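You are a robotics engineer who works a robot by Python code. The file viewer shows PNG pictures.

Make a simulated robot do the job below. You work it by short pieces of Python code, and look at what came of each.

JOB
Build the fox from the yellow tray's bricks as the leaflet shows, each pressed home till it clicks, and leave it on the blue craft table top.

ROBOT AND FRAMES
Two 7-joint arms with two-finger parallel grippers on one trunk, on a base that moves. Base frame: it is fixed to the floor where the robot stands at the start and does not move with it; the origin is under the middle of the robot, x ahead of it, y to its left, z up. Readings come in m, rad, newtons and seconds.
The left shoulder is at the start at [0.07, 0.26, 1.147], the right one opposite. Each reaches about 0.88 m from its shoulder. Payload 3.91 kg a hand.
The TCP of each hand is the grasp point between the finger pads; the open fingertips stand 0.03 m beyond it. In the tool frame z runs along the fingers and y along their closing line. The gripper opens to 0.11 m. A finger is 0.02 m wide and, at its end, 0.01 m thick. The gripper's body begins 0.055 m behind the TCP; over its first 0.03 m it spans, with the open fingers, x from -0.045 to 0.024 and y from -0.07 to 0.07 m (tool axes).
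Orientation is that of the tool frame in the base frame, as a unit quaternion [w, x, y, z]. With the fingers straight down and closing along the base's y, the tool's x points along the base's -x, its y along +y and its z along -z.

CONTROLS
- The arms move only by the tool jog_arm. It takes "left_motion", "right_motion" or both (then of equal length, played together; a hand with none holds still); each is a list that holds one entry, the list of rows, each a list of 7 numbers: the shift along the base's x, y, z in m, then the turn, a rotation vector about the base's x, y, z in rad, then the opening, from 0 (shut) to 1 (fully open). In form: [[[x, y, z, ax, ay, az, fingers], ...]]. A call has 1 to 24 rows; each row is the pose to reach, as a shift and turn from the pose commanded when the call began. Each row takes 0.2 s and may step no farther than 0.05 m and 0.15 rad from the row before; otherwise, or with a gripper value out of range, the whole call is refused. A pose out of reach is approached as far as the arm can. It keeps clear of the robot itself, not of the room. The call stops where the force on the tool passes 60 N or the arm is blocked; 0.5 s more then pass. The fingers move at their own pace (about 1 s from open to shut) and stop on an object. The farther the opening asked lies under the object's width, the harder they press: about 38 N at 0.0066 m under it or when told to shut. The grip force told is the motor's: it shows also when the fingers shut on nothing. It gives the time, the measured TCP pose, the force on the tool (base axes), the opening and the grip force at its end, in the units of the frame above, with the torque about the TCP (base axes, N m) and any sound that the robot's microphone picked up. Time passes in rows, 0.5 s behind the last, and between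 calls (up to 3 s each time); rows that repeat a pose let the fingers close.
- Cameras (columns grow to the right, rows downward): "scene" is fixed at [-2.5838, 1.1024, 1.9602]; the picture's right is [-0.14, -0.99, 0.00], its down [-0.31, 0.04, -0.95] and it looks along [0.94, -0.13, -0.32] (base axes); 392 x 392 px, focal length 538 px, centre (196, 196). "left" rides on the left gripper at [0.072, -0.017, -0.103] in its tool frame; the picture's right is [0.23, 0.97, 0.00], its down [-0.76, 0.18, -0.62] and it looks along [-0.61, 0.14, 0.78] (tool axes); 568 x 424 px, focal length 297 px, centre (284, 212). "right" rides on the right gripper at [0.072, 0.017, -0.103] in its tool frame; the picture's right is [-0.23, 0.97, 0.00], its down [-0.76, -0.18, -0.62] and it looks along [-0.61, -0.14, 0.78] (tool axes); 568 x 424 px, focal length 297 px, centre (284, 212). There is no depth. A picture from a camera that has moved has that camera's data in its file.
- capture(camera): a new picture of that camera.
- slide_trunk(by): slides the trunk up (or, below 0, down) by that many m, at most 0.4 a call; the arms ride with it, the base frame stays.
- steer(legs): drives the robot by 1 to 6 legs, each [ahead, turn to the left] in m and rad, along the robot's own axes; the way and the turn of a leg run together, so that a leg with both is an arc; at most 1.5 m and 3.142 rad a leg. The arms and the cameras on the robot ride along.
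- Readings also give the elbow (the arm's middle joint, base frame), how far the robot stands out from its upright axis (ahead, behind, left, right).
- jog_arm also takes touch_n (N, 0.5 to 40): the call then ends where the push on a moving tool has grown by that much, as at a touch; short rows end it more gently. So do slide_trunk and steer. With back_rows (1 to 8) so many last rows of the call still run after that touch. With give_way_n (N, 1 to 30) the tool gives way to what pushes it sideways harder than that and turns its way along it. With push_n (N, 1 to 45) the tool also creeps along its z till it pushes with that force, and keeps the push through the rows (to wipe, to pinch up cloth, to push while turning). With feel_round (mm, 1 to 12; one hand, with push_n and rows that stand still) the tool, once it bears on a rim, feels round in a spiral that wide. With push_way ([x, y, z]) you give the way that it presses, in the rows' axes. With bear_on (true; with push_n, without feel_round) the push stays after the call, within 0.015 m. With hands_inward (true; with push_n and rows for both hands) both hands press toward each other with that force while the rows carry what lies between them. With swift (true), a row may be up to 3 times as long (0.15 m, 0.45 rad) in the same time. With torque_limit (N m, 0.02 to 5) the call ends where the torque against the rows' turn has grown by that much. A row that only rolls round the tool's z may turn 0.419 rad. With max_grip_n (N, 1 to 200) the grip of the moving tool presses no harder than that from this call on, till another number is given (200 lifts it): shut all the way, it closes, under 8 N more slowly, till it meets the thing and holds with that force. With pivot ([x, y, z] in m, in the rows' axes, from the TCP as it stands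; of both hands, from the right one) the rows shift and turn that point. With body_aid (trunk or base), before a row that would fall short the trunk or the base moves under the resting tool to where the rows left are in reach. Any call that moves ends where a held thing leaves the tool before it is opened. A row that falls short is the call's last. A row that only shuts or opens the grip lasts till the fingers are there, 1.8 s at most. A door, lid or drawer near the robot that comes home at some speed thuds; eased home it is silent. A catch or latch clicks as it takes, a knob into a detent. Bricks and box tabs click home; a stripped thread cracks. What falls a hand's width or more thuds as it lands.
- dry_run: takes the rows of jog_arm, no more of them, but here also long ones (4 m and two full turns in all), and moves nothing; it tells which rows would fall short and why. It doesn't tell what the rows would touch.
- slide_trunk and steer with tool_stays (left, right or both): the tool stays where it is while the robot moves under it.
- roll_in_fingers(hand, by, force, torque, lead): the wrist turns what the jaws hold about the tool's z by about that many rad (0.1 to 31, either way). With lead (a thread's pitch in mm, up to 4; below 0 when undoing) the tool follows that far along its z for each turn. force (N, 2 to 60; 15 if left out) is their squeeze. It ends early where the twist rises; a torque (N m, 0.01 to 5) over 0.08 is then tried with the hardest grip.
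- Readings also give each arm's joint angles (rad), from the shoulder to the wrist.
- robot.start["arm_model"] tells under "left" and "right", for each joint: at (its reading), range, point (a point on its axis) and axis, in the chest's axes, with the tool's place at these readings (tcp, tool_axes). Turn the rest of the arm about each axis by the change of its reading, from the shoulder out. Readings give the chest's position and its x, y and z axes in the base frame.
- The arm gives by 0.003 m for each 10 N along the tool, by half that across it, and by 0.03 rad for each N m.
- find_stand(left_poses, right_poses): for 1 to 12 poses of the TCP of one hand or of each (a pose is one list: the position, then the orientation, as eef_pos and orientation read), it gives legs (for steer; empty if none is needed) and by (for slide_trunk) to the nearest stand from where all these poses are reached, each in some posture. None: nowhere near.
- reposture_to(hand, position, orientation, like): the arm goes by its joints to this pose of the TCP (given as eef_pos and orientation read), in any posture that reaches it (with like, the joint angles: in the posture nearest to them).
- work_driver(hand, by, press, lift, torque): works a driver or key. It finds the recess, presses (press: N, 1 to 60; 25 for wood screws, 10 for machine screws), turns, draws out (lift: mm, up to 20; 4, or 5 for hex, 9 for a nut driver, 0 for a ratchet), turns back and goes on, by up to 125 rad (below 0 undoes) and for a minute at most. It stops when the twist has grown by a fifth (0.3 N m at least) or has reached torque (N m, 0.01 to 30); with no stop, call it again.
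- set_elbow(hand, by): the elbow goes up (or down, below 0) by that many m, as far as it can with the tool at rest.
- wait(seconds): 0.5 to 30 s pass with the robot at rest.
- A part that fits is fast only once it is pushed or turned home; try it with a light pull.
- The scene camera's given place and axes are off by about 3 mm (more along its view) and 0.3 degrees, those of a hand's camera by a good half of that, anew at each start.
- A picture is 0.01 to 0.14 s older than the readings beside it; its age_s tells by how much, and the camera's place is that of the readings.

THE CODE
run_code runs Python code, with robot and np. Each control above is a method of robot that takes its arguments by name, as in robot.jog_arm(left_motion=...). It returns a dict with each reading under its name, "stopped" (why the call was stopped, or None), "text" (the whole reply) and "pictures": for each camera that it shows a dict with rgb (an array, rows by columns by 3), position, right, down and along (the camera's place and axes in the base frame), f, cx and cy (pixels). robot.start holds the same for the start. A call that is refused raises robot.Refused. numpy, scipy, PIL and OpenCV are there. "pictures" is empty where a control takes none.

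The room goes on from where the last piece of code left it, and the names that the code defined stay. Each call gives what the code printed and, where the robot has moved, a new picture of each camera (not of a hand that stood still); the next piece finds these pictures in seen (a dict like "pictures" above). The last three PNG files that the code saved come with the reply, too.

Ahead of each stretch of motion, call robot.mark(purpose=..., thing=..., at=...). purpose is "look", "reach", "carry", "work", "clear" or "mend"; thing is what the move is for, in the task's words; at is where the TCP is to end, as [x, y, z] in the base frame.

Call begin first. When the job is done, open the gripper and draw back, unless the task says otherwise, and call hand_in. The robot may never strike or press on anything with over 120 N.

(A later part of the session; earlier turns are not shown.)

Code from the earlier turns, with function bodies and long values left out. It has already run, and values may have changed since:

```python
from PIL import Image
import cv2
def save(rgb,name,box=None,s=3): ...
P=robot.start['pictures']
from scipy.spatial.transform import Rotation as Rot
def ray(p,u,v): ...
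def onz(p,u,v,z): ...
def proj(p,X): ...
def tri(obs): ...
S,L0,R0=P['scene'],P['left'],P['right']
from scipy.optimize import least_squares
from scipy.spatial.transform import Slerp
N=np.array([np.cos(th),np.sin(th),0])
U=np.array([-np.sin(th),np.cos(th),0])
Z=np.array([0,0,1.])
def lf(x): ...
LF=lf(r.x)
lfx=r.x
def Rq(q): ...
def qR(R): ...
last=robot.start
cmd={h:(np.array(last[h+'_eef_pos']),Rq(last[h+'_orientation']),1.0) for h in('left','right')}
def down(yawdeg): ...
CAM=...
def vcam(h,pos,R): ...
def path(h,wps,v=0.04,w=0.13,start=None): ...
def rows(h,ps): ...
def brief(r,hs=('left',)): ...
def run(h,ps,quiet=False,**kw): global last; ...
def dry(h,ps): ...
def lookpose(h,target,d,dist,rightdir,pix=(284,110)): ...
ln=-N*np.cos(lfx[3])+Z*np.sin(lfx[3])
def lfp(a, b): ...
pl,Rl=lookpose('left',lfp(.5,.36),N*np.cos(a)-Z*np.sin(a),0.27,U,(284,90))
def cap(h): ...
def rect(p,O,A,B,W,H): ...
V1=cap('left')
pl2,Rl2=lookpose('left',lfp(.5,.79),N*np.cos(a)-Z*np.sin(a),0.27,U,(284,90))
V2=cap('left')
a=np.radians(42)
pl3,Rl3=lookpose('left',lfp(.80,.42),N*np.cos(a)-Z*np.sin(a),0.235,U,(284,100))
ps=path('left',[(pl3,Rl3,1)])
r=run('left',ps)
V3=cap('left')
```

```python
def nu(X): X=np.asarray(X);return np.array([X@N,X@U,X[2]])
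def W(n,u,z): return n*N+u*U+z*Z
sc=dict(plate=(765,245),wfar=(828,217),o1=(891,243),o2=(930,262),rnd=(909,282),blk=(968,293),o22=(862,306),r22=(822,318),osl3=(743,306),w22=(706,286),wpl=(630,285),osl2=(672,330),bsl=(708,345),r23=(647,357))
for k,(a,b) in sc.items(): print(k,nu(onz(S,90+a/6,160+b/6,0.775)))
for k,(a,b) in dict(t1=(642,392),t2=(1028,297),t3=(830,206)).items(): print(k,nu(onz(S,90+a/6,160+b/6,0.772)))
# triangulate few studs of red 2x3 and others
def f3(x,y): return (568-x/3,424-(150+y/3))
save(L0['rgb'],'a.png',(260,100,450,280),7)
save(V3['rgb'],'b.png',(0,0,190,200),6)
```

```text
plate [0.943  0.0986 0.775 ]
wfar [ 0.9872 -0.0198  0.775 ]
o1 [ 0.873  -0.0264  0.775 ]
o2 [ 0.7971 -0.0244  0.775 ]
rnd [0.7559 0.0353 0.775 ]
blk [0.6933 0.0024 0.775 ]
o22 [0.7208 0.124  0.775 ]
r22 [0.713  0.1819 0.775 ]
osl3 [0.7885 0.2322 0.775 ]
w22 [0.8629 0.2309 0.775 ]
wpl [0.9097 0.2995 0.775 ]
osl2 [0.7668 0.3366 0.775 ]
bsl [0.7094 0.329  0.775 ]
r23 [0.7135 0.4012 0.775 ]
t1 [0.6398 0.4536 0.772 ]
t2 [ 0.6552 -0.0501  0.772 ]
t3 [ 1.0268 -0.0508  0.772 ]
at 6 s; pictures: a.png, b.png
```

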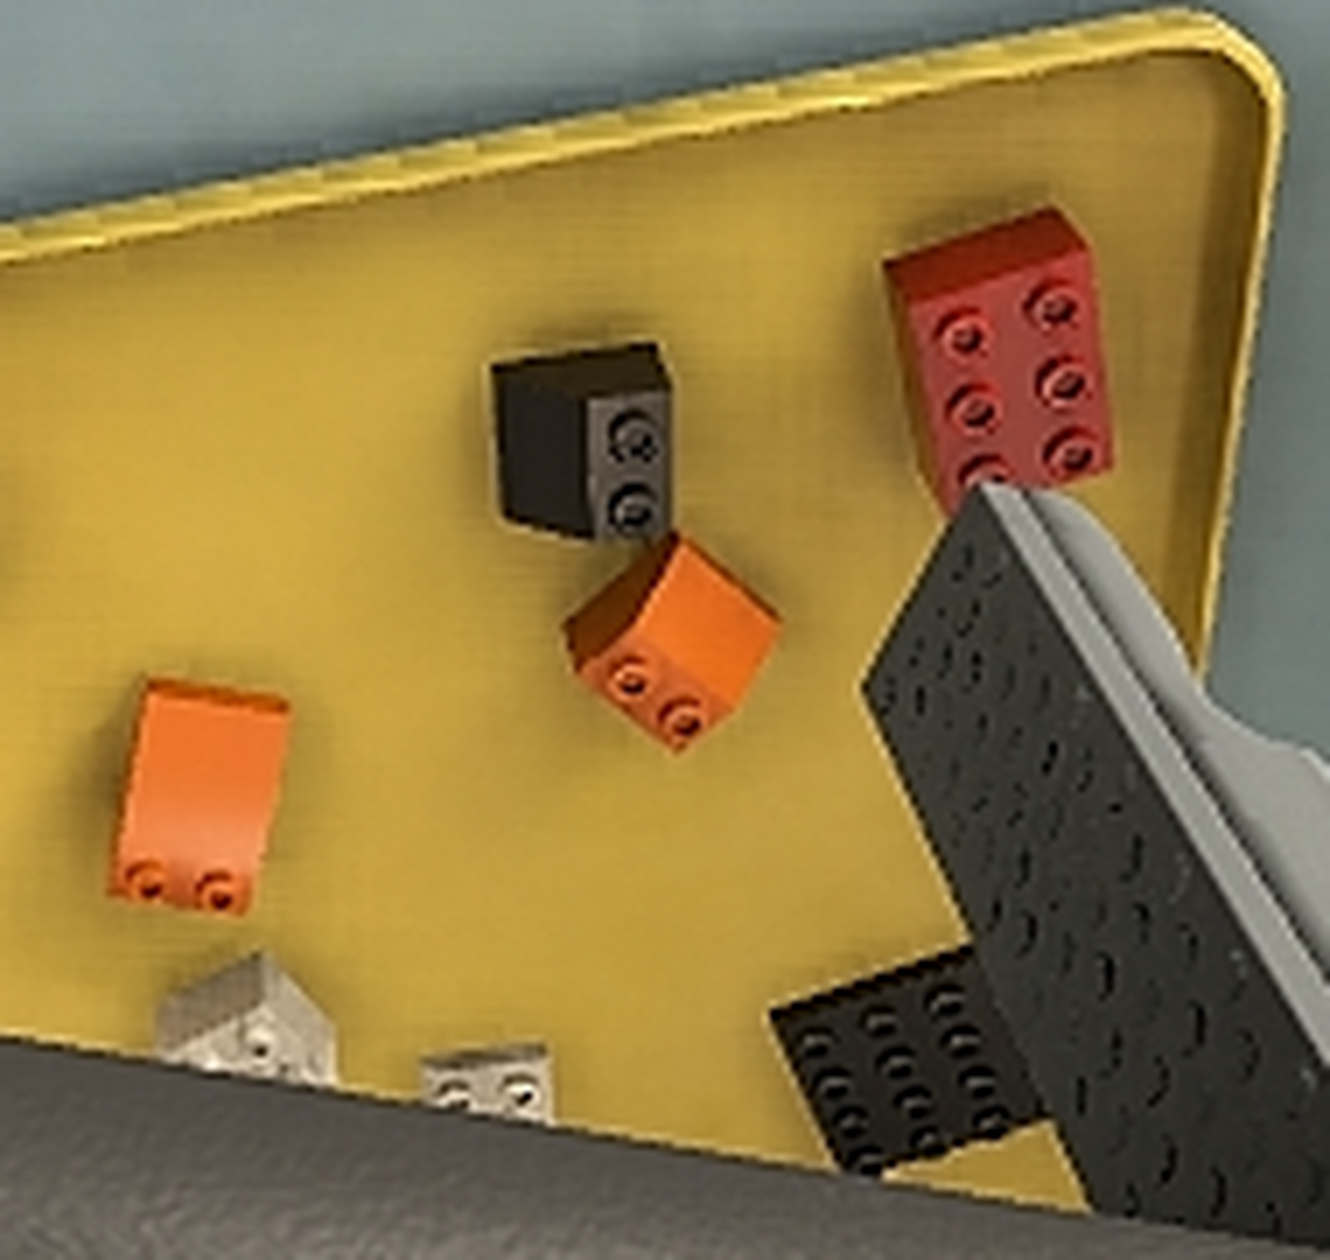

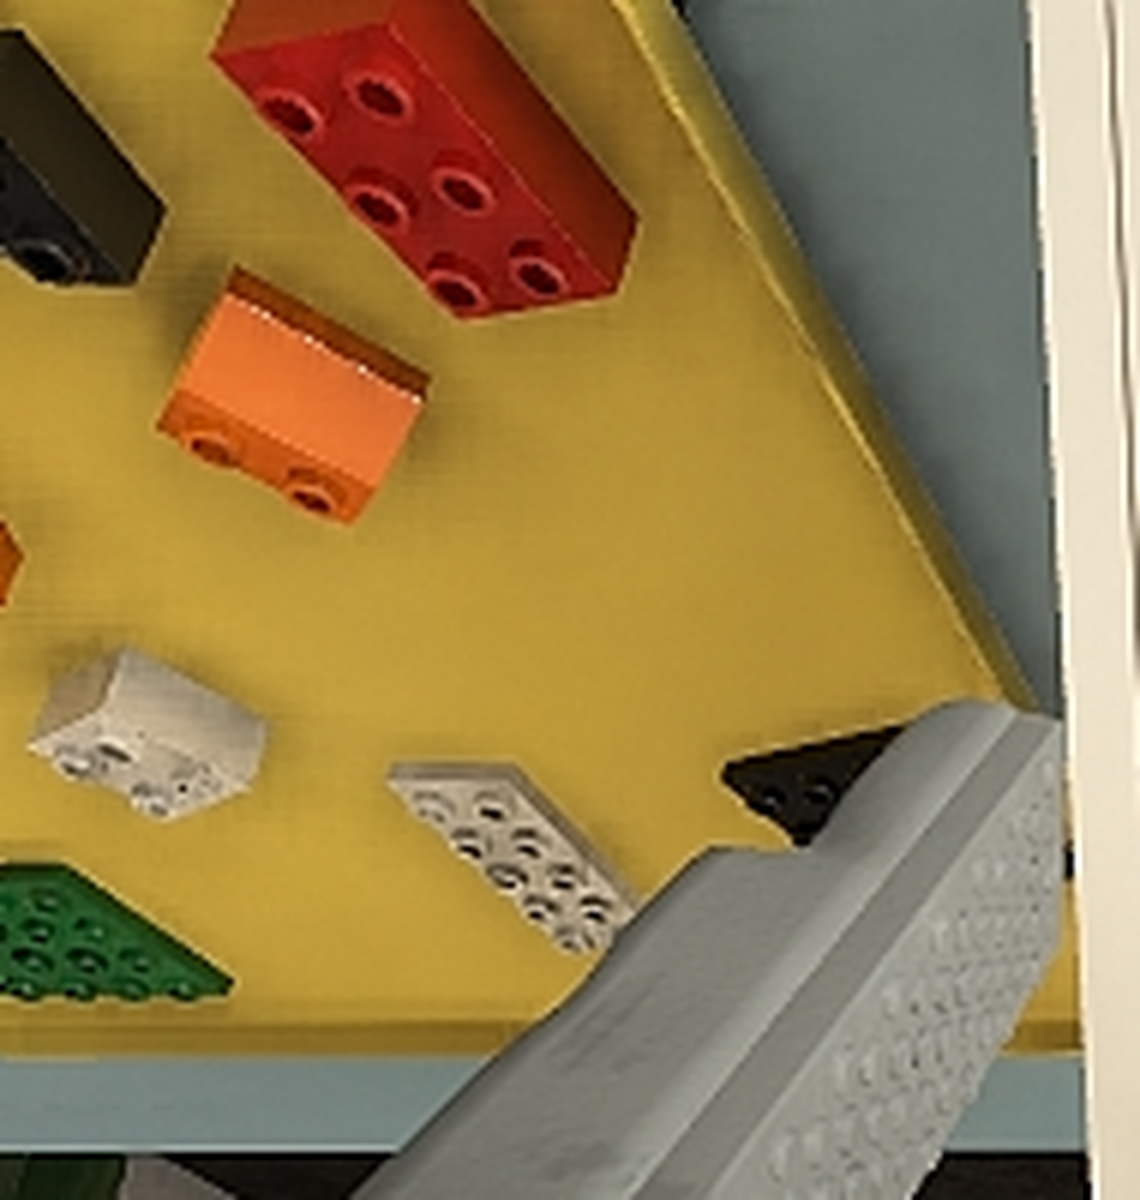

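```python
prs=[((912,305),(212,55)),((1086,252),(393,25)),((1112,468),(616,293)),((680,752),(351,523)),((575,675),(158,427)),((678,535),(236,268)),((262,955),(125,650)),((770,1010),(722,768))]
Xs=[]
for (a,b),(c,d) in prs:
    X,e=tri([(L0,260+a/7,100+b/7),(V3,c/6,d/6)]);Xs.append(X);print(nu(X),e)
print(np.linalg.norm(Xs[0]-Xs[1]),np.linalg.norm(Xs[2]-Xs[1]),np.linalg.norm(Xs[3]-Xs[4]))
print('edge',[nu(onz(L0,u,v,0.76)) for u,v in((0,51),(200,1))],[nu(onz(R0,u,v,0.76)) for u,v in((240,88),(340,2),(364,240))])
AM=robot.start['arm_model']
def fk(h,q):
    m=AM[h];Rm=np.eye(3);t=np.zeros(3);pts=[]
    for i in range(7):
        Ri=Rot.from_rotvec(np.array(m['axis'][i])*(q[i]-m['at'][i])).as_matrix();p=np.array(m['point'][i])
        pts.append(Rm@p+t);t=t+Rm@(p-Ri@p);Rm=Rm@Ri
    return Rm@np.array(m['tcp'])+t,Rm@np.array(m['tool_axes']).T,np.array(pts)
p,Rm,pts=fk('left',last['left_joint angles']);print(p+last['chest position'],last['left_eef_pos'])
for q4 in (0.035,0.3,0.5,0.8,1.2,2,2.51):
    q=list(AM['left']['at']);q[3]=q4;_,_,pts=fk('left',q);print(q4,np.linalg.norm(pts[5]-pts[1]))
poses=[[*W(n,u,z),*qR(down(24))] for n,u,z in [(0.99,-0.02,.8),(0.94,.1,.8),(0.93,.41,.8),(.71,.4,.8),(.57,.15,.8),(.57,.15,.95),(.69,0,.8)]]
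print(robot.find_stand(left_poses=[[float(x) for x in p] for p in poses])['text'])
```

```text
[0.6794 0.3936 0.8028] [array([0.1035, 0.5107]), array([-0.4783, -0.8678])]
[0.6754 0.4236 0.8018] [array([0.1078, 0.5843]), array([-0.4895, -0.9925])]
[0.7207 0.4318 0.8026] [array([0.15  , 0.6112]), array([-0.3965, -0.9303])]
[0.7732 0.3493 0.8033] [array([0.1295, 0.4477]), array([-0.3128, -0.6365])]
[0.7497 0.3291 0.8028] [array([0.1305, 0.466 ]), array([-0.3833, -0.6922])]
[0.7307 0.3535 0.7856] [array([0.0034, 0.0291]), array([-0.059 , -0.0694])]
[0.8296 0.2525 0.7867] [array([0.1011, 0.3339]), array([-0.2488, -0.4607])]
[0.8712 0.3707 0.7873] [array([0.2974, 0.8737]), array([-0.3862, -1.0641])]
0.03031433708388747 0.04609984733591885 0.03095077840628409
edge [array([ 0.4987, -0.0433,  0.76  ]), array([0.4969, 0.2021, 0.76  ])] [array([ 0.5027, -0.2011,  0.76  ]), array([ 0.5016, -0.0585,  0.76  ]), array([ 0.8277, -0.2005,  0.76  ])]
[0.3068 0.8163 1.0237] [0.3057, 0.8173, 1.0238]
0.035 0.6396095191213366
0.3 0.6410249545885714
0.5 0.6350153810599213
0.8 0.6147579855114763
1.2 0.5676810867984037
2 0.4148063447723361
2.51 0.29073768022807006
legs: None
by: None
at 6 s; pictures: scene
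```

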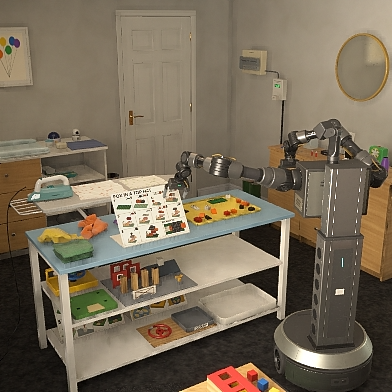

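```python
import time
def rod(a,t):
    K=np.array([[0,-a[2],a[1]],[a[2],0,-a[0]],[-a[1],a[0],0]]);return np.eye(3)+np.sin(t)*K+(1-np.cos(t))*K@K
AMn={h:{k:np.array(v,float) for k,v in AM[h].items()} for h in AM}
def fk(h,q):
    m=AMn[h];Rm=np.eye(3);t=np.zeros(3);pts=[]
    for i in range(7):
        Ri=rod(m['axis'][i],q[i]-m['at'][i]);p=m['point'][i]
        pts.append(Rm@p+t);t=t+Rm@(p-Ri@p);Rm=Rm@Ri
    return Rm@m['tcp']+t,Rm@m['tool_axes'].T,np.array(pts)
rg=AMn['left']['range']
def ikv(p,q0):  # vertical tool, free yaw; p in chest frame
    def f(q):
        t,Rm,pts=fk('left',[*q,0]);mg=np.minimum(q-rg[:6,0],rg[:6,1]-q)
        return np.r_[(t-p)*100,(Rm[:,2]-[0,0,-1])*30,np.maximum(0,0.5-mg)*.5,0.02*(q-q0)]
    r=least_squares(f,q0,bounds=(rg[:6,0],rg[:6,1]),max_nfev=60);q=r.x
    return q,np.linalg.norm(r.fun[:3])*10,np.minimum(q-rg[:6,0],rg[:6,1]-q).min(),fk('left',[*q,0])
T=dict(wfar=(0.975,-0.02),plate=(.935,.1),bpl=(.91,.41),r23=(.70,.41),r22=(.71,.13),blk=(.69,0),A=(.57,-.08),B=(.75,-.125),C=(.57,.15))
for bn,bu,hd,zc in [(0.18,0.03,-20,1.11),(0.18,0.05,-30,1.147),(0.18,0.08,-35,1.2)]:
    print(bn,bu,hd,zc,W(bn,bu,0));Rb=Rot.from_euler('z',hd,degrees=True)
    for k,(n,u) in T.items():
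        q,e,mg,(t,Rm,pts)=ikv(Rb.inv().apply(W(n,u,.805)-W(bn,bu,zc)),np.array(last['left_joint angles'][:6]))
        xw=Rb.apply(Rm[:,0])
        print('  ',k,q.round(2),'err%.1f mg%.2f'%(e,mg),'elbow',nu(Rb.apply(pts[3])+W(bn,bu,zc)).round(2),'yaw0 %.0f'%np.degrees(np.arctan2(-xw[1],-xw[0])))
from scipy.ndimage import map_coordinates,gaussian_filter
def edgepts(p,A,B,w=5,n=40):
    g=np.asarray(p['rgb']).astype(float).mean(2);A=np.array(A,float);B=np.array(B,float);d=(B-A)/np.linalg.norm(B-A);nn=np.array([-d[1],d[0]]);out=[]
    s=np.arange(-w,w+.01,.25)
    for t in np.linspace(0,1,n):
        c=A+(B-A)*t;pr=np.mean([map_coordinates(g,[(c+k*d)[1]+s*nn[1]-.5,(c+k*d)[0]+s*nn[0]-.5],order=1,mode='nearest') for k in(-2,-1,0,1,2)],0)
        gr=np.abs(np.gradient(pr))**3;out.append((gr*s).sum()/gr.sum())
    return np.array(out)
print(edgepts(V2,(30,23),(556,19),n=20).round(1));print(edgepts(V3,(171,3),(180,200),w=4,n=12).round(1))
```

```text
0.18 0.03 -20 1.11 [0.1522 0.1006 0.    ]
   wfar [ 1.71  0.7  -2.21  0.93 -1.18  0.41] err0.0 mg0.29 elbow [0.79 0.12 1.14] yaw0 -126
   plate [ 1.83  1.08 -2.19  1.38 -1.21  0.19] err0.0 mg0.25 elbow [0.78 0.26 1.15] yaw0 -127
   bpl [-0.05  1.8  -0.62  1.29 -0.97  0.39] err0.0 mg0.50 elbow [0.69 0.42 1.18] yaw0 -97
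   r23 [ 1.    2.14 -1.61  2.1  -0.97  0.  ] err0.0 mg0.41 elbow [0.54 0.51 1.2 ] yaw0 -108
   r22 [ 1.92  1.34 -2.18  2.38 -1.33 -0.14] err0.1 mg0.13 elbow [0.74 0.35 1.13] yaw0 -167
   blk [ 1.87  0.88 -2.19  2.29 -1.15 -0.11] err0.0 mg0.22 elbow [0.79 0.19 1.17] yaw0 174
   A [ 1.84  0.4  -2.16  2.4  -1.06 -0.17] err0.0 mg0.11 elbow [0.75 0.01 1.19] yaw0 142
   B [ 1.83  0.6  -2.16  1.8  -1.09  0.11] err0.0 mg0.38 elbow [0.78 0.09 1.18] yaw0 -177
   C [ 1.96  1.21 -2.57  2.51 -1.03 -0.28] err68.4 mg0.00 elbow [0.76 0.32 1.14] yaw0 -174
0.18 0.05 -30 1.147 [0.1441 0.1189 0.    ]
   wfar [ 1.67  0.98 -2.16  1.09 -1.14  0.28] err0.0 mg0.32 elbow [0.81 0.13 1.15] yaw0 -129
   plate [ 1.77  1.34 -2.13  1.46 -1.2   0.09] err0.0 mg0.26 elbow [0.79 0.27 1.15] yaw0 -127
   bpl [ 0.65  1.85 -1.52  1.33 -0.78  0.4 ] err0.0 mg0.69 elbow [0.71 0.4  1.21] yaw0 -100
   r23 [ 0.22  2.09 -1.86  2.08  0.03 -0.  ] err0.0 mg0.43 elbow [0.68 0.38 1.3 ] yaw0 -112
   r22 [-0.62  2.04 -0.3   2.39 -0.59 -0.31] err0.0 mg0.12 elbow [0.78 0.25 1.26] yaw0 -162
   blk [ 1.75  1.1  -2.18  2.34 -1.18 -0.25] err0.0 mg0.18 elbow [0.81 0.18 1.16] yaw0 173
   A [ 1.72  0.55 -2.2   2.44 -1.1  -0.32] err0.0 mg0.07 elbow [ 0.77 -0.02  1.18] yaw0 138
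   B [ 1.75  0.82 -2.16  1.88 -1.1  -0.02] err0.0 mg0.37 elbow [0.8  0.08 1.18] yaw0 -178
   C [-1.15  2.21 -0.34  2.51 -0.01 -0.59] err59.8 mg0.00 elbow [0.81 0.16 1.21] yaw0 -154
0.18 0.08 -35 1.2 [0.1319 0.1463 0.    ]
   wfar [ 1.52  1.03 -2.11  1.04 -1.05  0.26] err0.0 mg0.42 elbow [0.82 0.13 1.17] yaw0 -130
   plate [ 1.56  1.38 -2.09  1.43 -1.05  0.07] err0.0 mg0.41 elbow [0.8  0.26 1.18] yaw0 -129
   bpl [ 0.64  1.81 -1.79  1.34 -0.46  0.4 ] err0.0 mg0.75 elbow [0.74 0.38 1.25] yaw0 -111
   r23 [ 0.3   1.94 -2.07  2.03  0.16 -0.1 ] err0.0 mg0.48 elbow [0.72 0.38 1.3 ] yaw0 -114
   r22 [ 0.47  1.57 -1.12  2.31 -1.06 -0.42] err0.0 mg0.21 elbow [0.78 0.33 1.18] yaw0 -161
   blk [ 1.54  1.13 -2.13  2.24 -1.1  -0.36] err0.0 mg0.28 elbow [0.82 0.17 1.18] yaw0 176
   A [ 1.55  0.61 -2.18  2.32 -1.1  -0.43] err0.0 mg0.19 elbow [ 0.77 -0.02  1.17] yaw0 143
   B [ 1.59  0.87 -2.12  1.8  -1.05 -0.1 ] err0.0 mg0.42 elbow [0.81 0.07 1.19] yaw0 -176
   C [ 1.4   1.33 -2.57  2.51 -0.64 -0.83] err34.6 mg0.00 elbow [0.8  0.25 1.16] yaw0 -168
[-0.2 -0.8 -1.2 -0.4 -0.3 -0.2  0.2  0.2 -0.5 -1.1 -0.9 -0.7  0.3 -0.  -0.1 -0.   0.2 -0.4 -1.1 -0.3]
[-0.8 -0.8 -0.7 -0.7 -0.8 -0.9 -1.1 -1.3 -1.4 -1.6 -1.8 -2. ]
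at 6 s; pictures: none, as the robot has not moved
```

```python
ps=path('left',[((0.288,0.526,1.10),down(-42),1)])
robot.mark(purpose='reach',thing='green base plate',at=[0.288,0.526,1.10])
r=run('left',ps);V4=cap('left');print(r['left_elbow'],r['stands out'])
S=cap('scene');im=cv2.resize(np.asarray(S['rgb']).astype(np.uint8),None,fx=3,fy=3,interpolation=cv2.INTER_CUBIC)
for z in (0.05,0.22):
    for t in np.linspace(0,6.28,60):
        u,v=proj(S,[.284*np.cos(t),.284*np.sin(t),z])*3;cv2.circle(im,(int(u),int(v)),2,(255,0,0),-1)
Image.fromarray(im).save('a.png')
```

```text
left pos [0.2888, 0.5253, 1.1004] q [0.0, 0.357, 0.934, 0.0] F [-0.3, -0.7, 0.4] T [0.01, 0.0, 0.01] open 0.11 0.0 J [0.232, 2.318, -0.164, 2.183, -1.201, 0.648, 1.422]
stopped: None {"left joints allow a turn about the tool's z of": [4.363, -1.571]}
[0.0446, 0.541, 1.3998] [0.568, 0.284, 0.623, 0.332]
at 8 s; pictures: scene, left, a.png
```

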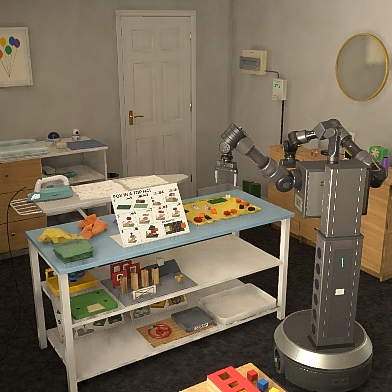

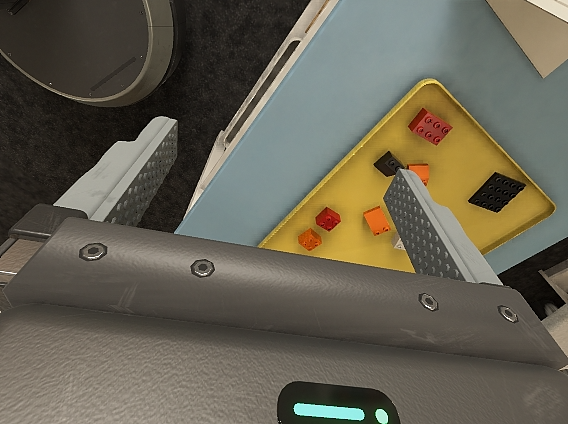

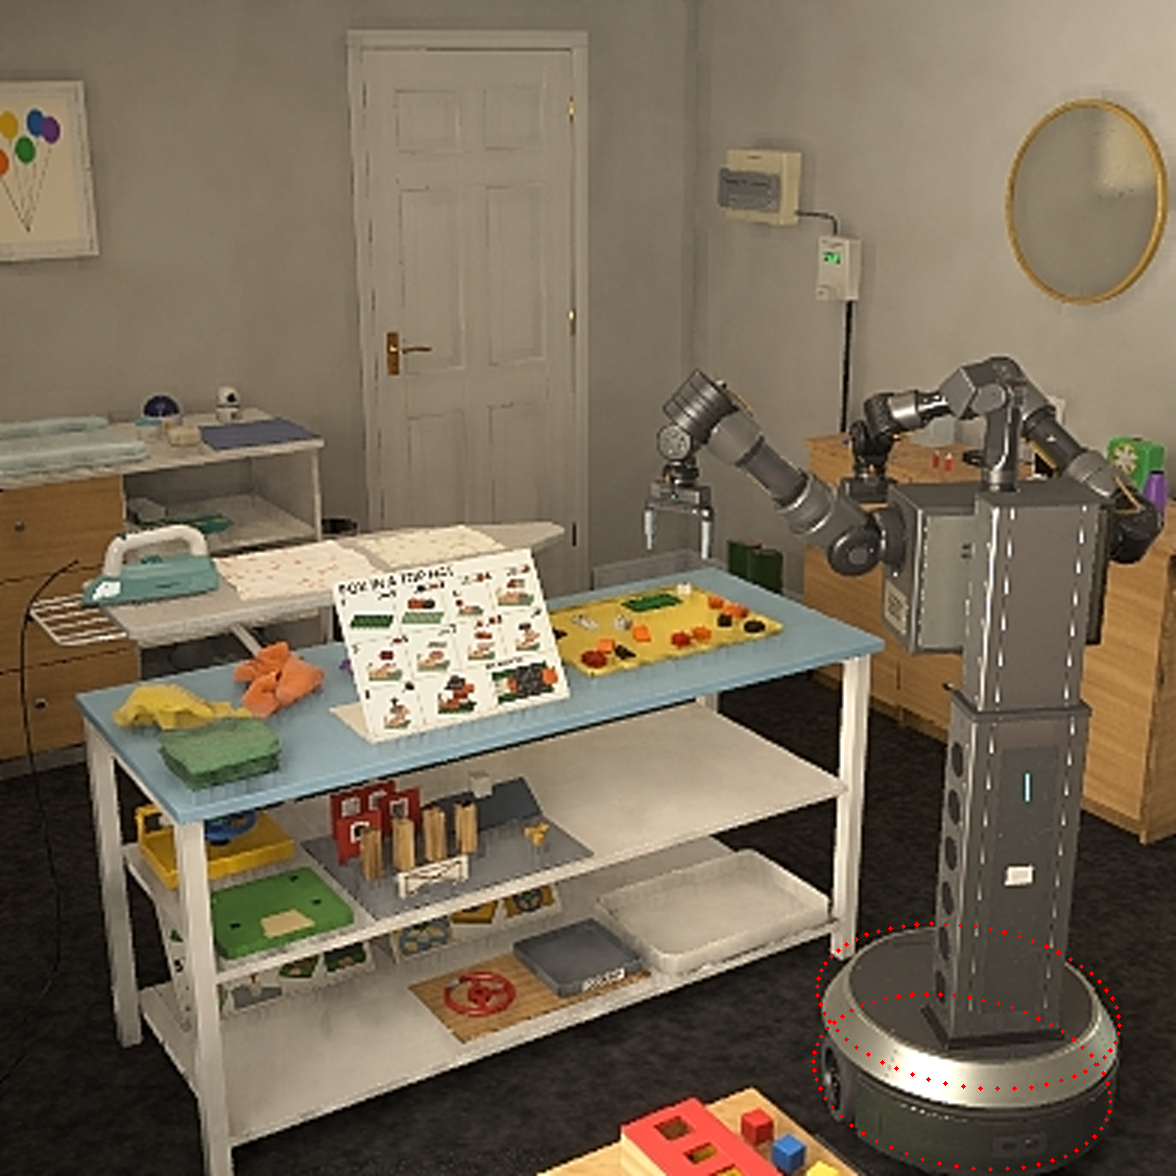

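```python
robot.mark(purpose='reach',thing='green base plate',at=[float(x) for x in W(.76,.15,1.10)])
r=robot.steer(legs=[[0.182,float(np.radians(56))],[0,float(np.radians(-81))]]);last=r;print(r['text'])
def sync(h,r,vertical=True):
    R=Rq(r[h+'_orientation']);cmd[h]=(np.array(r[h+'_eef_pos']),R,cmd[h][2])
sync('left',r);sync('right',r)
V5=cap('left');save(V5['rgb'],'a.png',(0,0,568,300),3)
```

```text
time: 14.9
left_eef_pos: [0.6306, 0.4435, 1.0999]
left_orientation: [0.0, 0.543, 0.84, 0.0]
left_ft_force: [0.0, -0.1, -0.1]
left_wrist_torque: [0.0, 0.01, -0.01]
left_opening: 0.11
left_gripper_force: 0.0
left_joint angles: [0.23, 2.316, -0.162, 2.183, -1.201, 0.648, 1.424]
left_elbow: [0.4093, 0.5592, 1.3999]
right_eef_pos: [0.6631, -0.0539, 1.0372]
right_orientation: [0.0, 0.206, 0.978, 0.0]
right_ft_force: [0.4, -0.6, 1.3]
right_wrist_torque: [0.01, 0.02, -0.06]
right_opening: 0.1099
right_gripper_force: 0.1
right_joint angles: [2.257, -0.321, -2.215, 1.288, -0.859, 0.85, -3.005]
right_elbow: [0.4309, -0.1718, 1.3566]
trunk travel left (down, up): [-0.658, 0.282]
robot x, y, heading: [0.1552, 0.0801, -0.416]
stands out: [0.568, 0.284, 0.623, 0.331]
chest position: [0.152, 0.0797, 1.148]
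chest axes: [[0.9146, -0.4044, 0.0001], [0.4044, 0.9146, -0.0008], [0.0002, 0.0008, 1.0]]
at 15 s; pictures: scene, right, left, a.png
```

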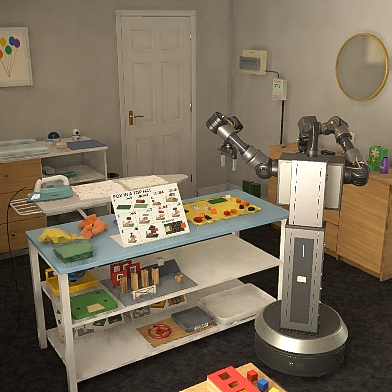

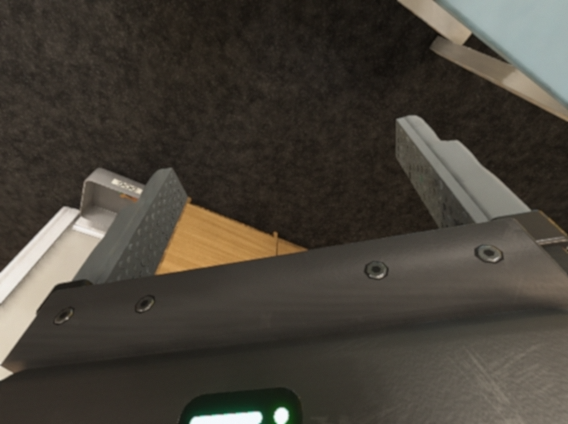

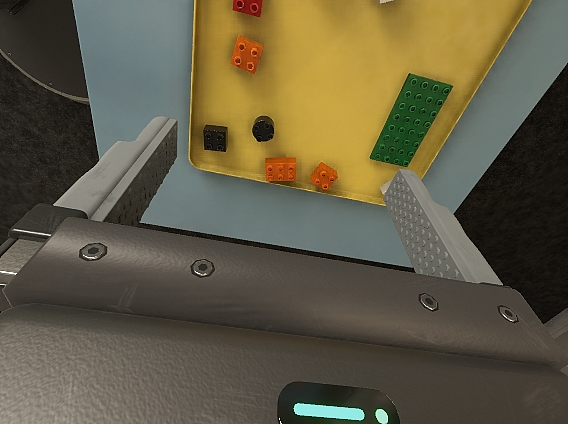

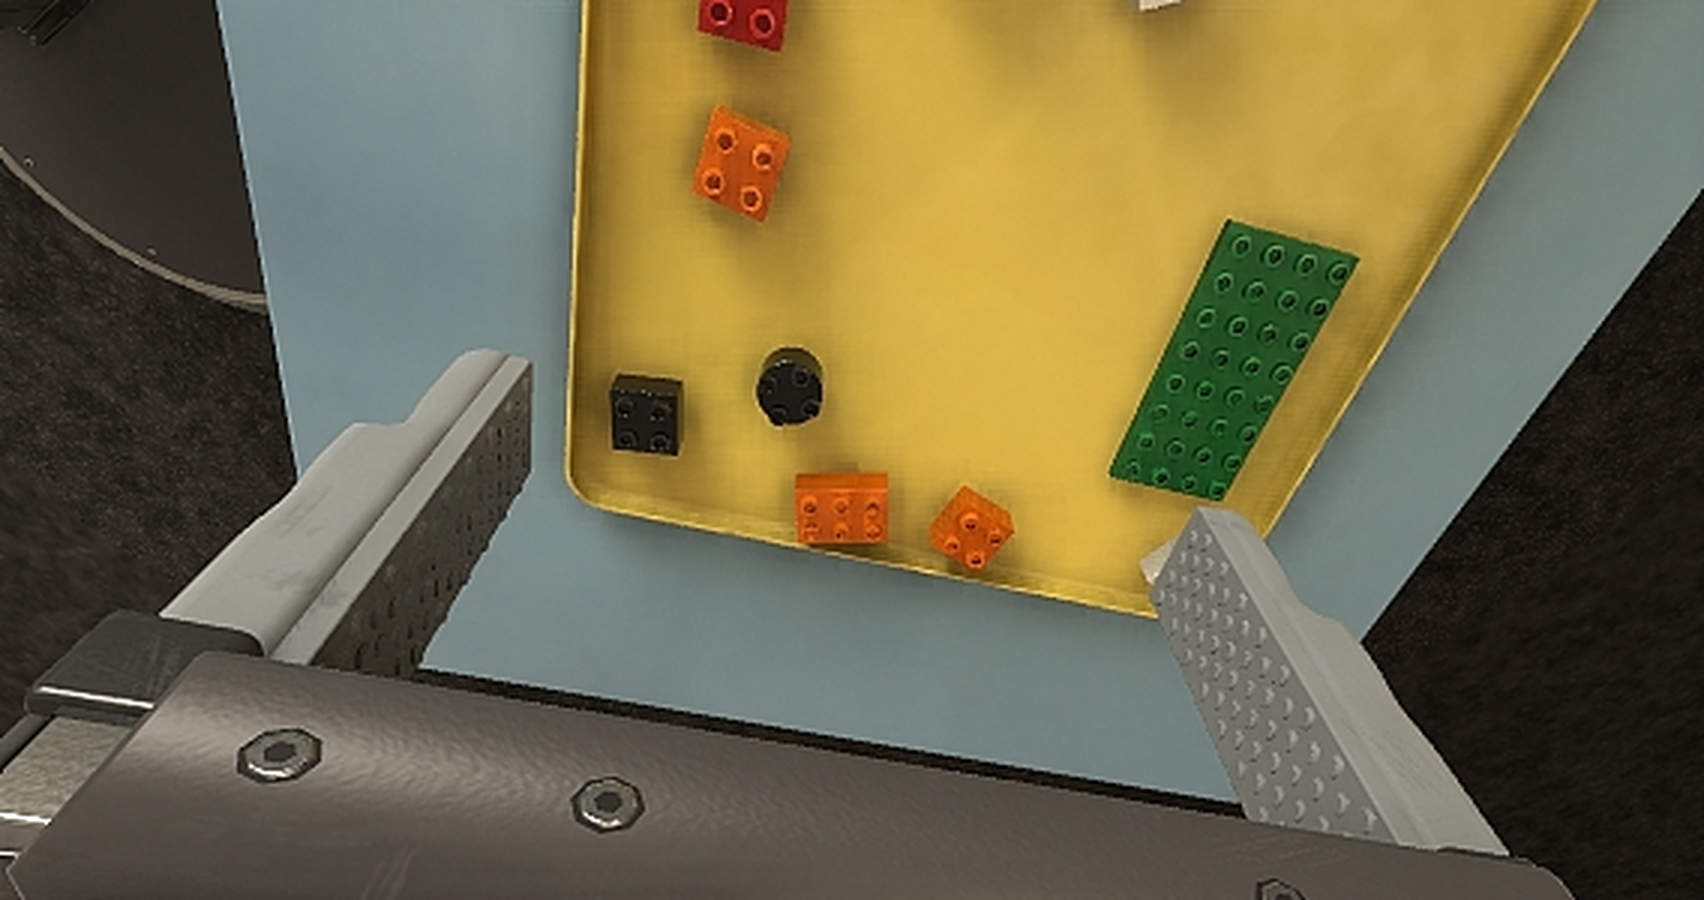

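```python
G=dict(p=0.016,h=0.0192,pl=0.0064,sr=0.0047,sh=0.0045,ir=0.003,gap=0.0001,lip=0.0064)
def geom(kind):
    nx,ny,t=kind;p=G['p'];a=nx*p/2-G['gap'];b=ny*p/2-G['gap'];h=G['pl'] if t=='p' else G['h']
    st=[((i-(nx-1)/2)*p,(j-(ny-1)/2)*p,h) for i in range(1 if t=='s' else nx) for j in range(ny)]
    if t=='r':
        an=np.arange(32)*2*np.pi/32;V=np.array([(a*np.cos(x),a*np.sin(x),z) for z in(0,h) for x in an]);m=32
    else:
        prof=[(-a,0),(a,0),(a,G['lip']),(-a+p,h),(-a,h)] if t=='s' else [(-a,0),(a,0),(a,h),(-a,h)]
        m=len(prof);V=np.array([(x,y,z) for y in(-b,b) for x,z in prof])
    F=[list(range(m)),list(range(m,2*m))]+[[i,(i+1)%m,m+(i+1)%m,m+i] for i in range(m)]
    c=V.mean(0);Nn=[];D=[]
    for f in F:
        n=np.cross(V[f[1]]-V[f[0]],V[f[2]]-V[f[1]]);n/=np.linalg.norm(n)
        if n@(V[f[0]]-c)<0:n=-n
        Nn.append(n);D.append(n@V[f[0]])
    E={}
    for k,f in enumerate(F):
        for i in range(len(f)):E.setdefault(tuple(sorted((f[i],f[(i+1)%len(f)]))),[]).append(k)
    return dict(V=V,N=np.array(Nn),D=np.array(D),E=E,st=np.array(st),t=t)
def Tm(pos,R):
    T=np.eye(4);T[:3,:3]=R.as_matrix();T[:3,3]=pos;return T
def Tz(x): return Tm(x[:3],Rot.from_euler('z',x[3],degrees=True))
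def ap(T,X): return np.asarray(X)@T[:3,:3].T+T[:3,3]
inv=np.linalg.inv
def occl(g,o,X,eps=0.00015):
    d=X-o;L=np.linalg.norm(d,axis=1)
    den=d@g['N'].T;num=(g['D']-eps-g['N']@o)[None]
    with np.errstate(all='ignore'):
        t=num/den;t0=np.where(den<0,t,-9).max(1);t1=np.where(den>0,t,9).min(1)
        oc=(t0<t1)&(t0<1)&(t1>0)
        for s in g['st']:
            oo=o[:2]-s[:2];A=(d[:,:2]**2).sum(1);B=d[:,:2]@oo;C=oo@oo-(G['sr']-eps)**2;q=B*B-A*C;sq=np.sqrt(np.maximum(q,0))
            za=(s[2]+G['sh']-eps-o[2])/d[:,2];zb=(s[2]-o[2])/d[:,2]
            ta=np.maximum((-B-sq)/A,np.minimum(za,zb));tb=np.minimum((-B+sq)/A,np.maximum(za,zb))
            oc|=(q>0)&(ta<tb)&(ta<1)
    return oc
def boxg(lo,hi): return dict(N=np.r_[np.eye(3),-np.eye(3)],D=np.r_[hi,-np.array(lo)],st=[])
def toolT(p,h='left'):
    Mw=np.array([p['right'],p['down'],p['along']]);R=Rot.from_matrix(Mw.T@CAM[h]['M']);return Tm(p['position']-R.apply(CAM[h]['p']),R)
def samples(p,parts,T,step=0.0012,others=(),studs='io'):
    """parts: list of (kind,Tlocal); returns visible points and tangents in the assembly frame"""
    o=ap(inv(T),p['position']);Xs=[];Ts=[];ty=[];gs=[(geom(k),Tl) for k,Tl in parts]
    for g,Tl in gs:
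        ol=ap(inv(Tl),o);fr=g['N']@ol-g['D']>0;X=[];Tn=[]
        for (i,j),fs in g['E'].items():
            if not fr[fs].any():continue
            if g['t']=='r' and min(fs)>1 and fr[fs].all():continue
            A,B=g['V'][i],g['V'][j];L=np.linalg.norm(B-A);n=max(1,int(L/step))
            for t in (np.arange(n)+.5)/n:X.append(A+(B-A)*t);Tn.append((B-A)/L);ty.append(0)
        for s in g['st']:
            for c,rr in (('o',G['sr']),('i',G['ir'])):
                if c not in studs:continue
                n=max(8,int(6.28*rr/step/1.5))
                for a in np.arange(n)*2*np.pi/n:X.append(s+[rr*np.cos(a),rr*np.sin(a),G['sh']]);Tn.append([-np.sin(a),np.cos(a),0]);ty.append(1 if c=='o' else 2)
        Xs.append(ap(Tl,np.array(X)));Ts.append(np.array(Tn)@Tl[:3,:3].T)
    X=np.concatenate(Xs);Tn=np.concatenate(Ts);ty=np.array(ty);ok=np.ones(len(X),bool)
    for g,Tl in gs: ok&=~occl(g,ap(inv(Tl),o),ap(inv(Tl),X))
    Xw=ap(T,X)
    for k,Tw in others: ok&=~occl(geom(k),ap(inv(Tw),p['position']),ap(inv(Tw),Xw),eps=-0.0007)
    uv=proj(p,Xw);ok&=(uv[:,0]>3)&(uv[:,0]<565)&(uv[:,1]>3)&(uv[:,1]<421)
    if 'open' in p:
        ok&=uv[:,1]<205+uv[:,0]*0.155
        Ti=inv(toolT(p));w=p['open']/2
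        for lo,hi in (((-.012,w-.0005,-.06),(.013,w+.013,.032)),((-.012,-w-.013,-.06),(.013,-w+.0005,.032)),((-.012,w,-.06),(.013,w+.019,.002)),((-.012,-w-.019,-.06),(.013,-w,.002))):
            ok&=~occl(boxg(lo,hi),ap(Ti,p['position']),ap(Ti,Xw))
    return X[ok],Tn[ok],ty[ok]
def search(p,Xw,Tw,w):
    if '_im' not in p: p['_im']=np.sqrt(np.asarray(p['rgb']).astype(np.float32)+12)*16
    uv=proj(p,Xw);t=proj(p,Xw+Tw*1e-4)-uv;t/=np.linalg.norm(t,axis=1)[:,None]+1e-12;n=np.c_[-t[:,1],t[:,0]]
    s=np.arange(-w-.5,w+.51,.25);pr=0
    for k in(-.8,0,.8):
        q=(uv[:,None]+k*t[:,None]+s[None,:,None]*n[:,None]-.5).astype(np.float32)
        pr=pr+cv2.remap(p['_im'],q[...,0],q[...,1],cv2.INTER_CUBIC,borderMode=cv2.BORDER_REPLICATE)/3
    g=np.linalg.norm(pr[:,4:]-pr[:,:-4],axis=2);ss=s[2:-2]
    pk=np.zeros_like(g,bool);pk[:,1:-1]=(g[:,1:-1]>=g[:,2:])&(g[:,1:-1]>=g[:,:-2])
    sc=g*pk*np.exp(-.5*(ss/(w*.8))**2);i=np.clip(sc.argmax(1),1,len(ss)-2);ar=np.arange(len(i))
    a,b,c=g[ar,i-1],g[ar,i],g[ar,i+1];off=ss[i]+.25*np.clip(.5*(a-c)/(a-2*b+c-1e-9),-1,1)
    return uv+off[:,None]*n,n,np.clip((b-3)/20,0,1)*(sc.max(1)>0)
def fit(views,parts,T,free=(0,1,5),ws=(4,3,2,1.5,1.5),others=(),studs='io',verbose=True):
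    free=list(free)
    def mk(d,T):
        x=np.zeros(6);x[free]=d;T2=T.copy();T2[:3,3]+=x[:3]*1e-3;T2[:3,:3]=Rot.from_rotvec(np.radians(x[3:])).as_matrix()@T[:3,:3];return T2
    for w in ws:
        ob=[]
        for p in views:
            X,Tn,ty=samples(p,parts,T,others=others,studs=studs)
            if len(X):ob.append((p,X,*search(p,ap(T,X),Tn@T[:3,:3].T,w)))
        f=lambda d:np.concatenate([((proj(p,ap(mk(d,T),X))-q)*n).sum(1)*np.sqrt(wt) for p,X,q,n,wt in ob])
        r=least_squares(f,np.zeros(len(free)),loss='cauchy',f_scale=max(.35,w/4));T=mk(r.x,T)
    if verbose:print('fit',desc(T),'n',len(r.fun),'med %.2f'%np.median(np.abs(r.fun[r.fun!=0])))
    return T
def yawof(T): return np.degrees(np.arctan2(T[1,0],T[0,0]))
def desc(T): return 'xyz %s nu %s yaw %.2f tilt %s'%(T[:3,3].round(4),nu(T[:3,3])[:2].round(4),yawof(T),np.degrees(T[:2,2]).round(2))
def show(p,items,name,s=None,pad=25,box=None,gam=0.7,others=()):
    uvs=[]
    for k,(parts,T) in enumerate(items):
        ot=list(others)+[(kk,T2@Tl) for j,(pp,T2) in enumerate(items) if j!=k for kk,Tl in pp]
        uvs.append(proj(p,ap(T,samples(p,parts,T,others=ot)[0])))
    a=np.concatenate(uvs)
    if box is None: box=(max(0,int(a[:,0].min()-pad)),max(0,int(a[:,1].min()-pad)),min(568,int(a[:,0].max()+pad)),min(424,int(a[:,1].max()+pad)))
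    if s is None:s=max(2,int(min(800/(box[2]-box[0]),1000/(box[3]-box[1]))))
    im=(255*(np.asarray(p['rgb'])[box[1]:box[3],box[0]:box[2]]/255.)**gam).astype(np.uint8);im=cv2.resize(im,None,fx=s,fy=s,interpolation=cv2.INTER_CUBIC);raw=im.copy()
    for uv,c in zip(uvs,[(0,255,255),(255,0,255),(0,0,255)]*9):
        for u,v in (uv-box[:2])*s: cv2.circle(im,(int(u),int(v)),1,c,-1)
    Image.fromarray(np.hstack([raw,im])).save(name)
I4=np.eye(4)
def one(k): return [(k,I4)]
for v in (L0,V3,V4,V5): v['open']=0.11
KP=(8,4,'p')
cs=np.array([onz(V5,x/3,y/3,0.777) for x,y in [(1228,220),(1359,258),(1224,500),(1110,475)]]);d=cs[0]+cs[1]-cs[2]-cs[3]
print(np.linalg.norm(cs-np.roll(cs,1,0),axis=1))
Tp=fit([V5],one(KP),Tz([*cs.mean(0)[:2],0.7706,np.degrees(np.arctan2(d[1],d[0]))]),free=(0,1,2,5))
show(V5,[(one(KP),Tp)],'a.png')
c=onz(L0,404,152,0.79);Tr=Tz([c[0],c[1],0.771,34])
for v in (L0,V4,V3):
    c=onz(v,*{id(L0):(404,154),id(V4):(432,127),id(V3):(69,28)}[id(v)],0.79)
    T_=fit([v],one((3,2,'b')),Tz([c[0],c[1],0.771,34]),free=(0,1,5),ws=(6,4,3,2));T_=fit([v],one((3,2,'b')),T_,free=(0,1,2,5))
show(V3,[(one((3,2,'b')),T_)],'b.png')
```

```text
[0.1304 0.0661 0.1293 0.0666]
fit xyz [0.8305 0.4762 0.7807] nu [0.9524 0.0972] yaw 113.70 tilt [0. 0.] n 1324 med 0.25
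fit xyz [0.4759 0.668  0.771 ] nu [0.7065 0.4167] yaw 34.20 tilt [0. 0.] n 349 med 0.31
fit xyz [0.474  0.6654 0.7763] nu [0.7037 0.415 ] yaw 34.22 tilt [0. 0.] n 347 med 0.16
fit xyz [0.4809 0.6659 0.771 ] nu [0.7102 0.4127] yaw 33.77 tilt [0. 0.] n 399 med 0.29
fit xyz [0.4789 0.6651 0.7745] nu [0.708  0.4128] yaw 33.82 tilt [0. 0.] n 399 med 0.20
fit xyz [0.485 0.657 0.771] nu [0.7103 0.4029] yaw 34.92 tilt [0. 0.] n 329 med 0.53
fit xyz [0.4757 0.6608 0.7807] nu [0.7033 0.4102] yaw 33.87 tilt [0. 0.] n 328 med 0.22
at 15 s; pictures: a.png, b.png
```

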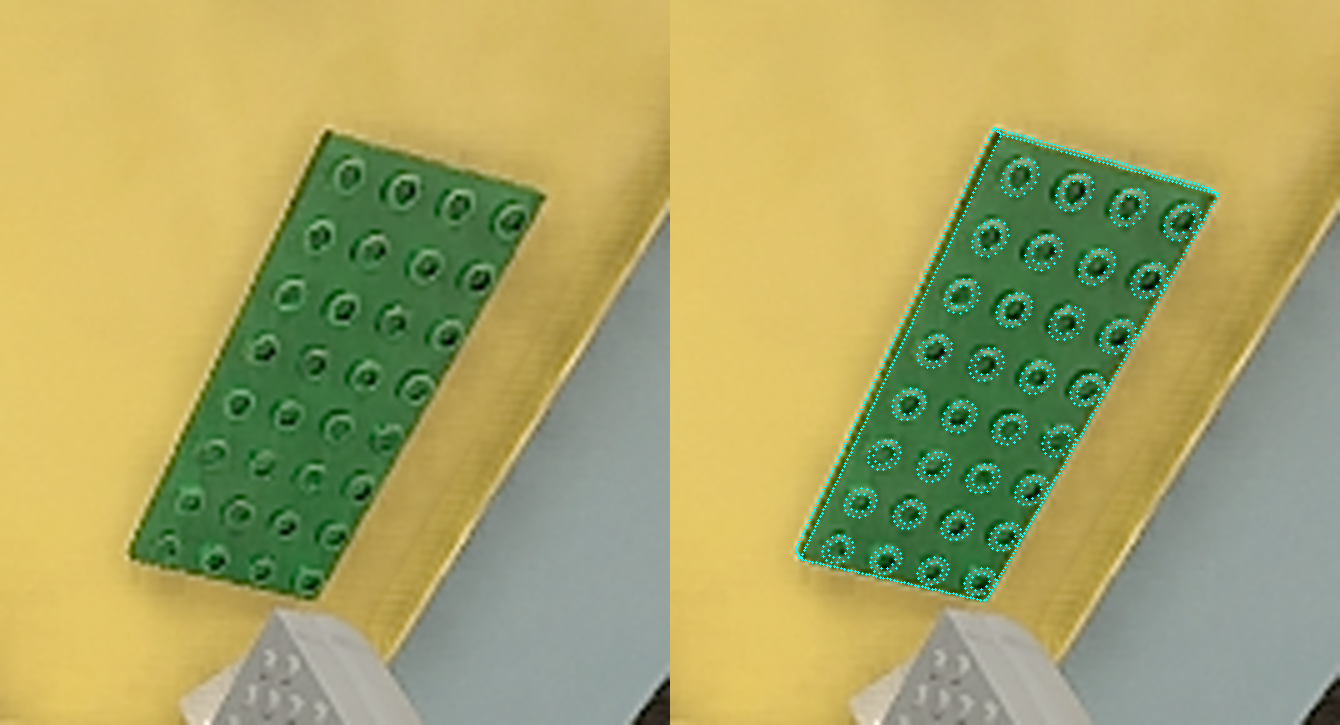

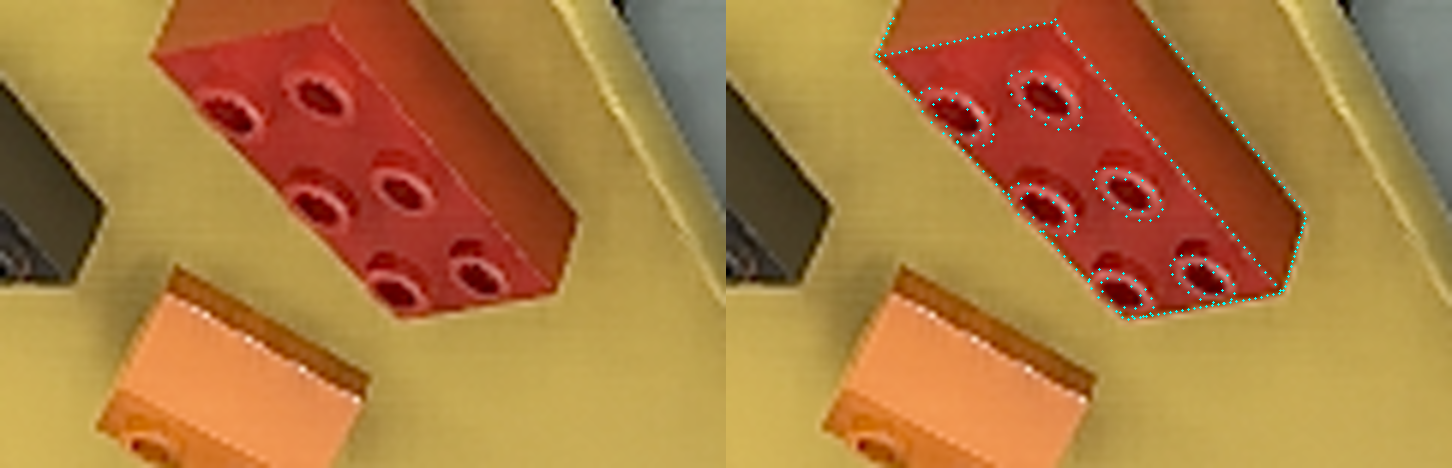

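```python
def snap(h='left'):
    r=robot.capture(camera=h);p=r['pictures'][h];p['open']=r.get(h+'_opening',last[h+'_opening']);p['eef']=np.array(r.get(h+'_eef_pos',last[h+'_eef_pos']));p['q']=r.get(h+'_orientation',last[h+'_orientation']);p['J']=r.get(h+'_joint angles',last[h+'_joint angles']);return p
def mark(pu,th,at): robot.mark(purpose=pu,thing=th,at=[float(x) for x in at])
tg=np.array([0.8305,0.4762,0.89]);ps=path('left',[(tg,down(-66.3),0.08/0.11)])
dry('left',ps)
mark('reach','green base plate',tg);r=run('left',ps);print(r['left_elbow'],r['chest position'])
V6=snap();print(V6.keys(),desc(toolT(V6)),V6['eef'])
Tp6=fit([V6],one(KP),Tp,free=(0,1,2,5),ws=(8,6,4,3,2,1.5,1.5))
show(V6,[(one(KP),Tp6)],'a.png')
```

```text
every row is in reach
left pos [0.8294, 0.48, 0.8887] q [0.001, 0.547, 0.837, 0.0] F [0.5, -0.4, 0.0] T [0.0, -0.04, 0.02] open 0.08 0.0 J [-0.819, 2.176, 0.106, 1.447, -0.803, 0.489, 1.203]
stopped: None {"left joints allow a turn about the tool's z of": [4.712, -1.92]}
[0.6112, 0.4971, 1.2765] [0.1531, 0.0808, 1.1477]
dict_keys(['position', 'right', 'down', 'along', 'f', 'cx', 'cy', 'age_s', 'rgb', 'open', 'eef', 'q', 'J']) xyz [0.8295 0.4771 0.8877] nu [0.9518 0.0985] yaw 113.64 tilt [ 0.03 -0.01] [0.8294 0.48   0.8887]
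fit xyz [0.8295 0.4769 0.781 ] nu [0.9518 0.0983] yaw 113.75 tilt [0. 0.] n 1169 med 0.20
at 18 s; pictures: scene, left, a.png
```

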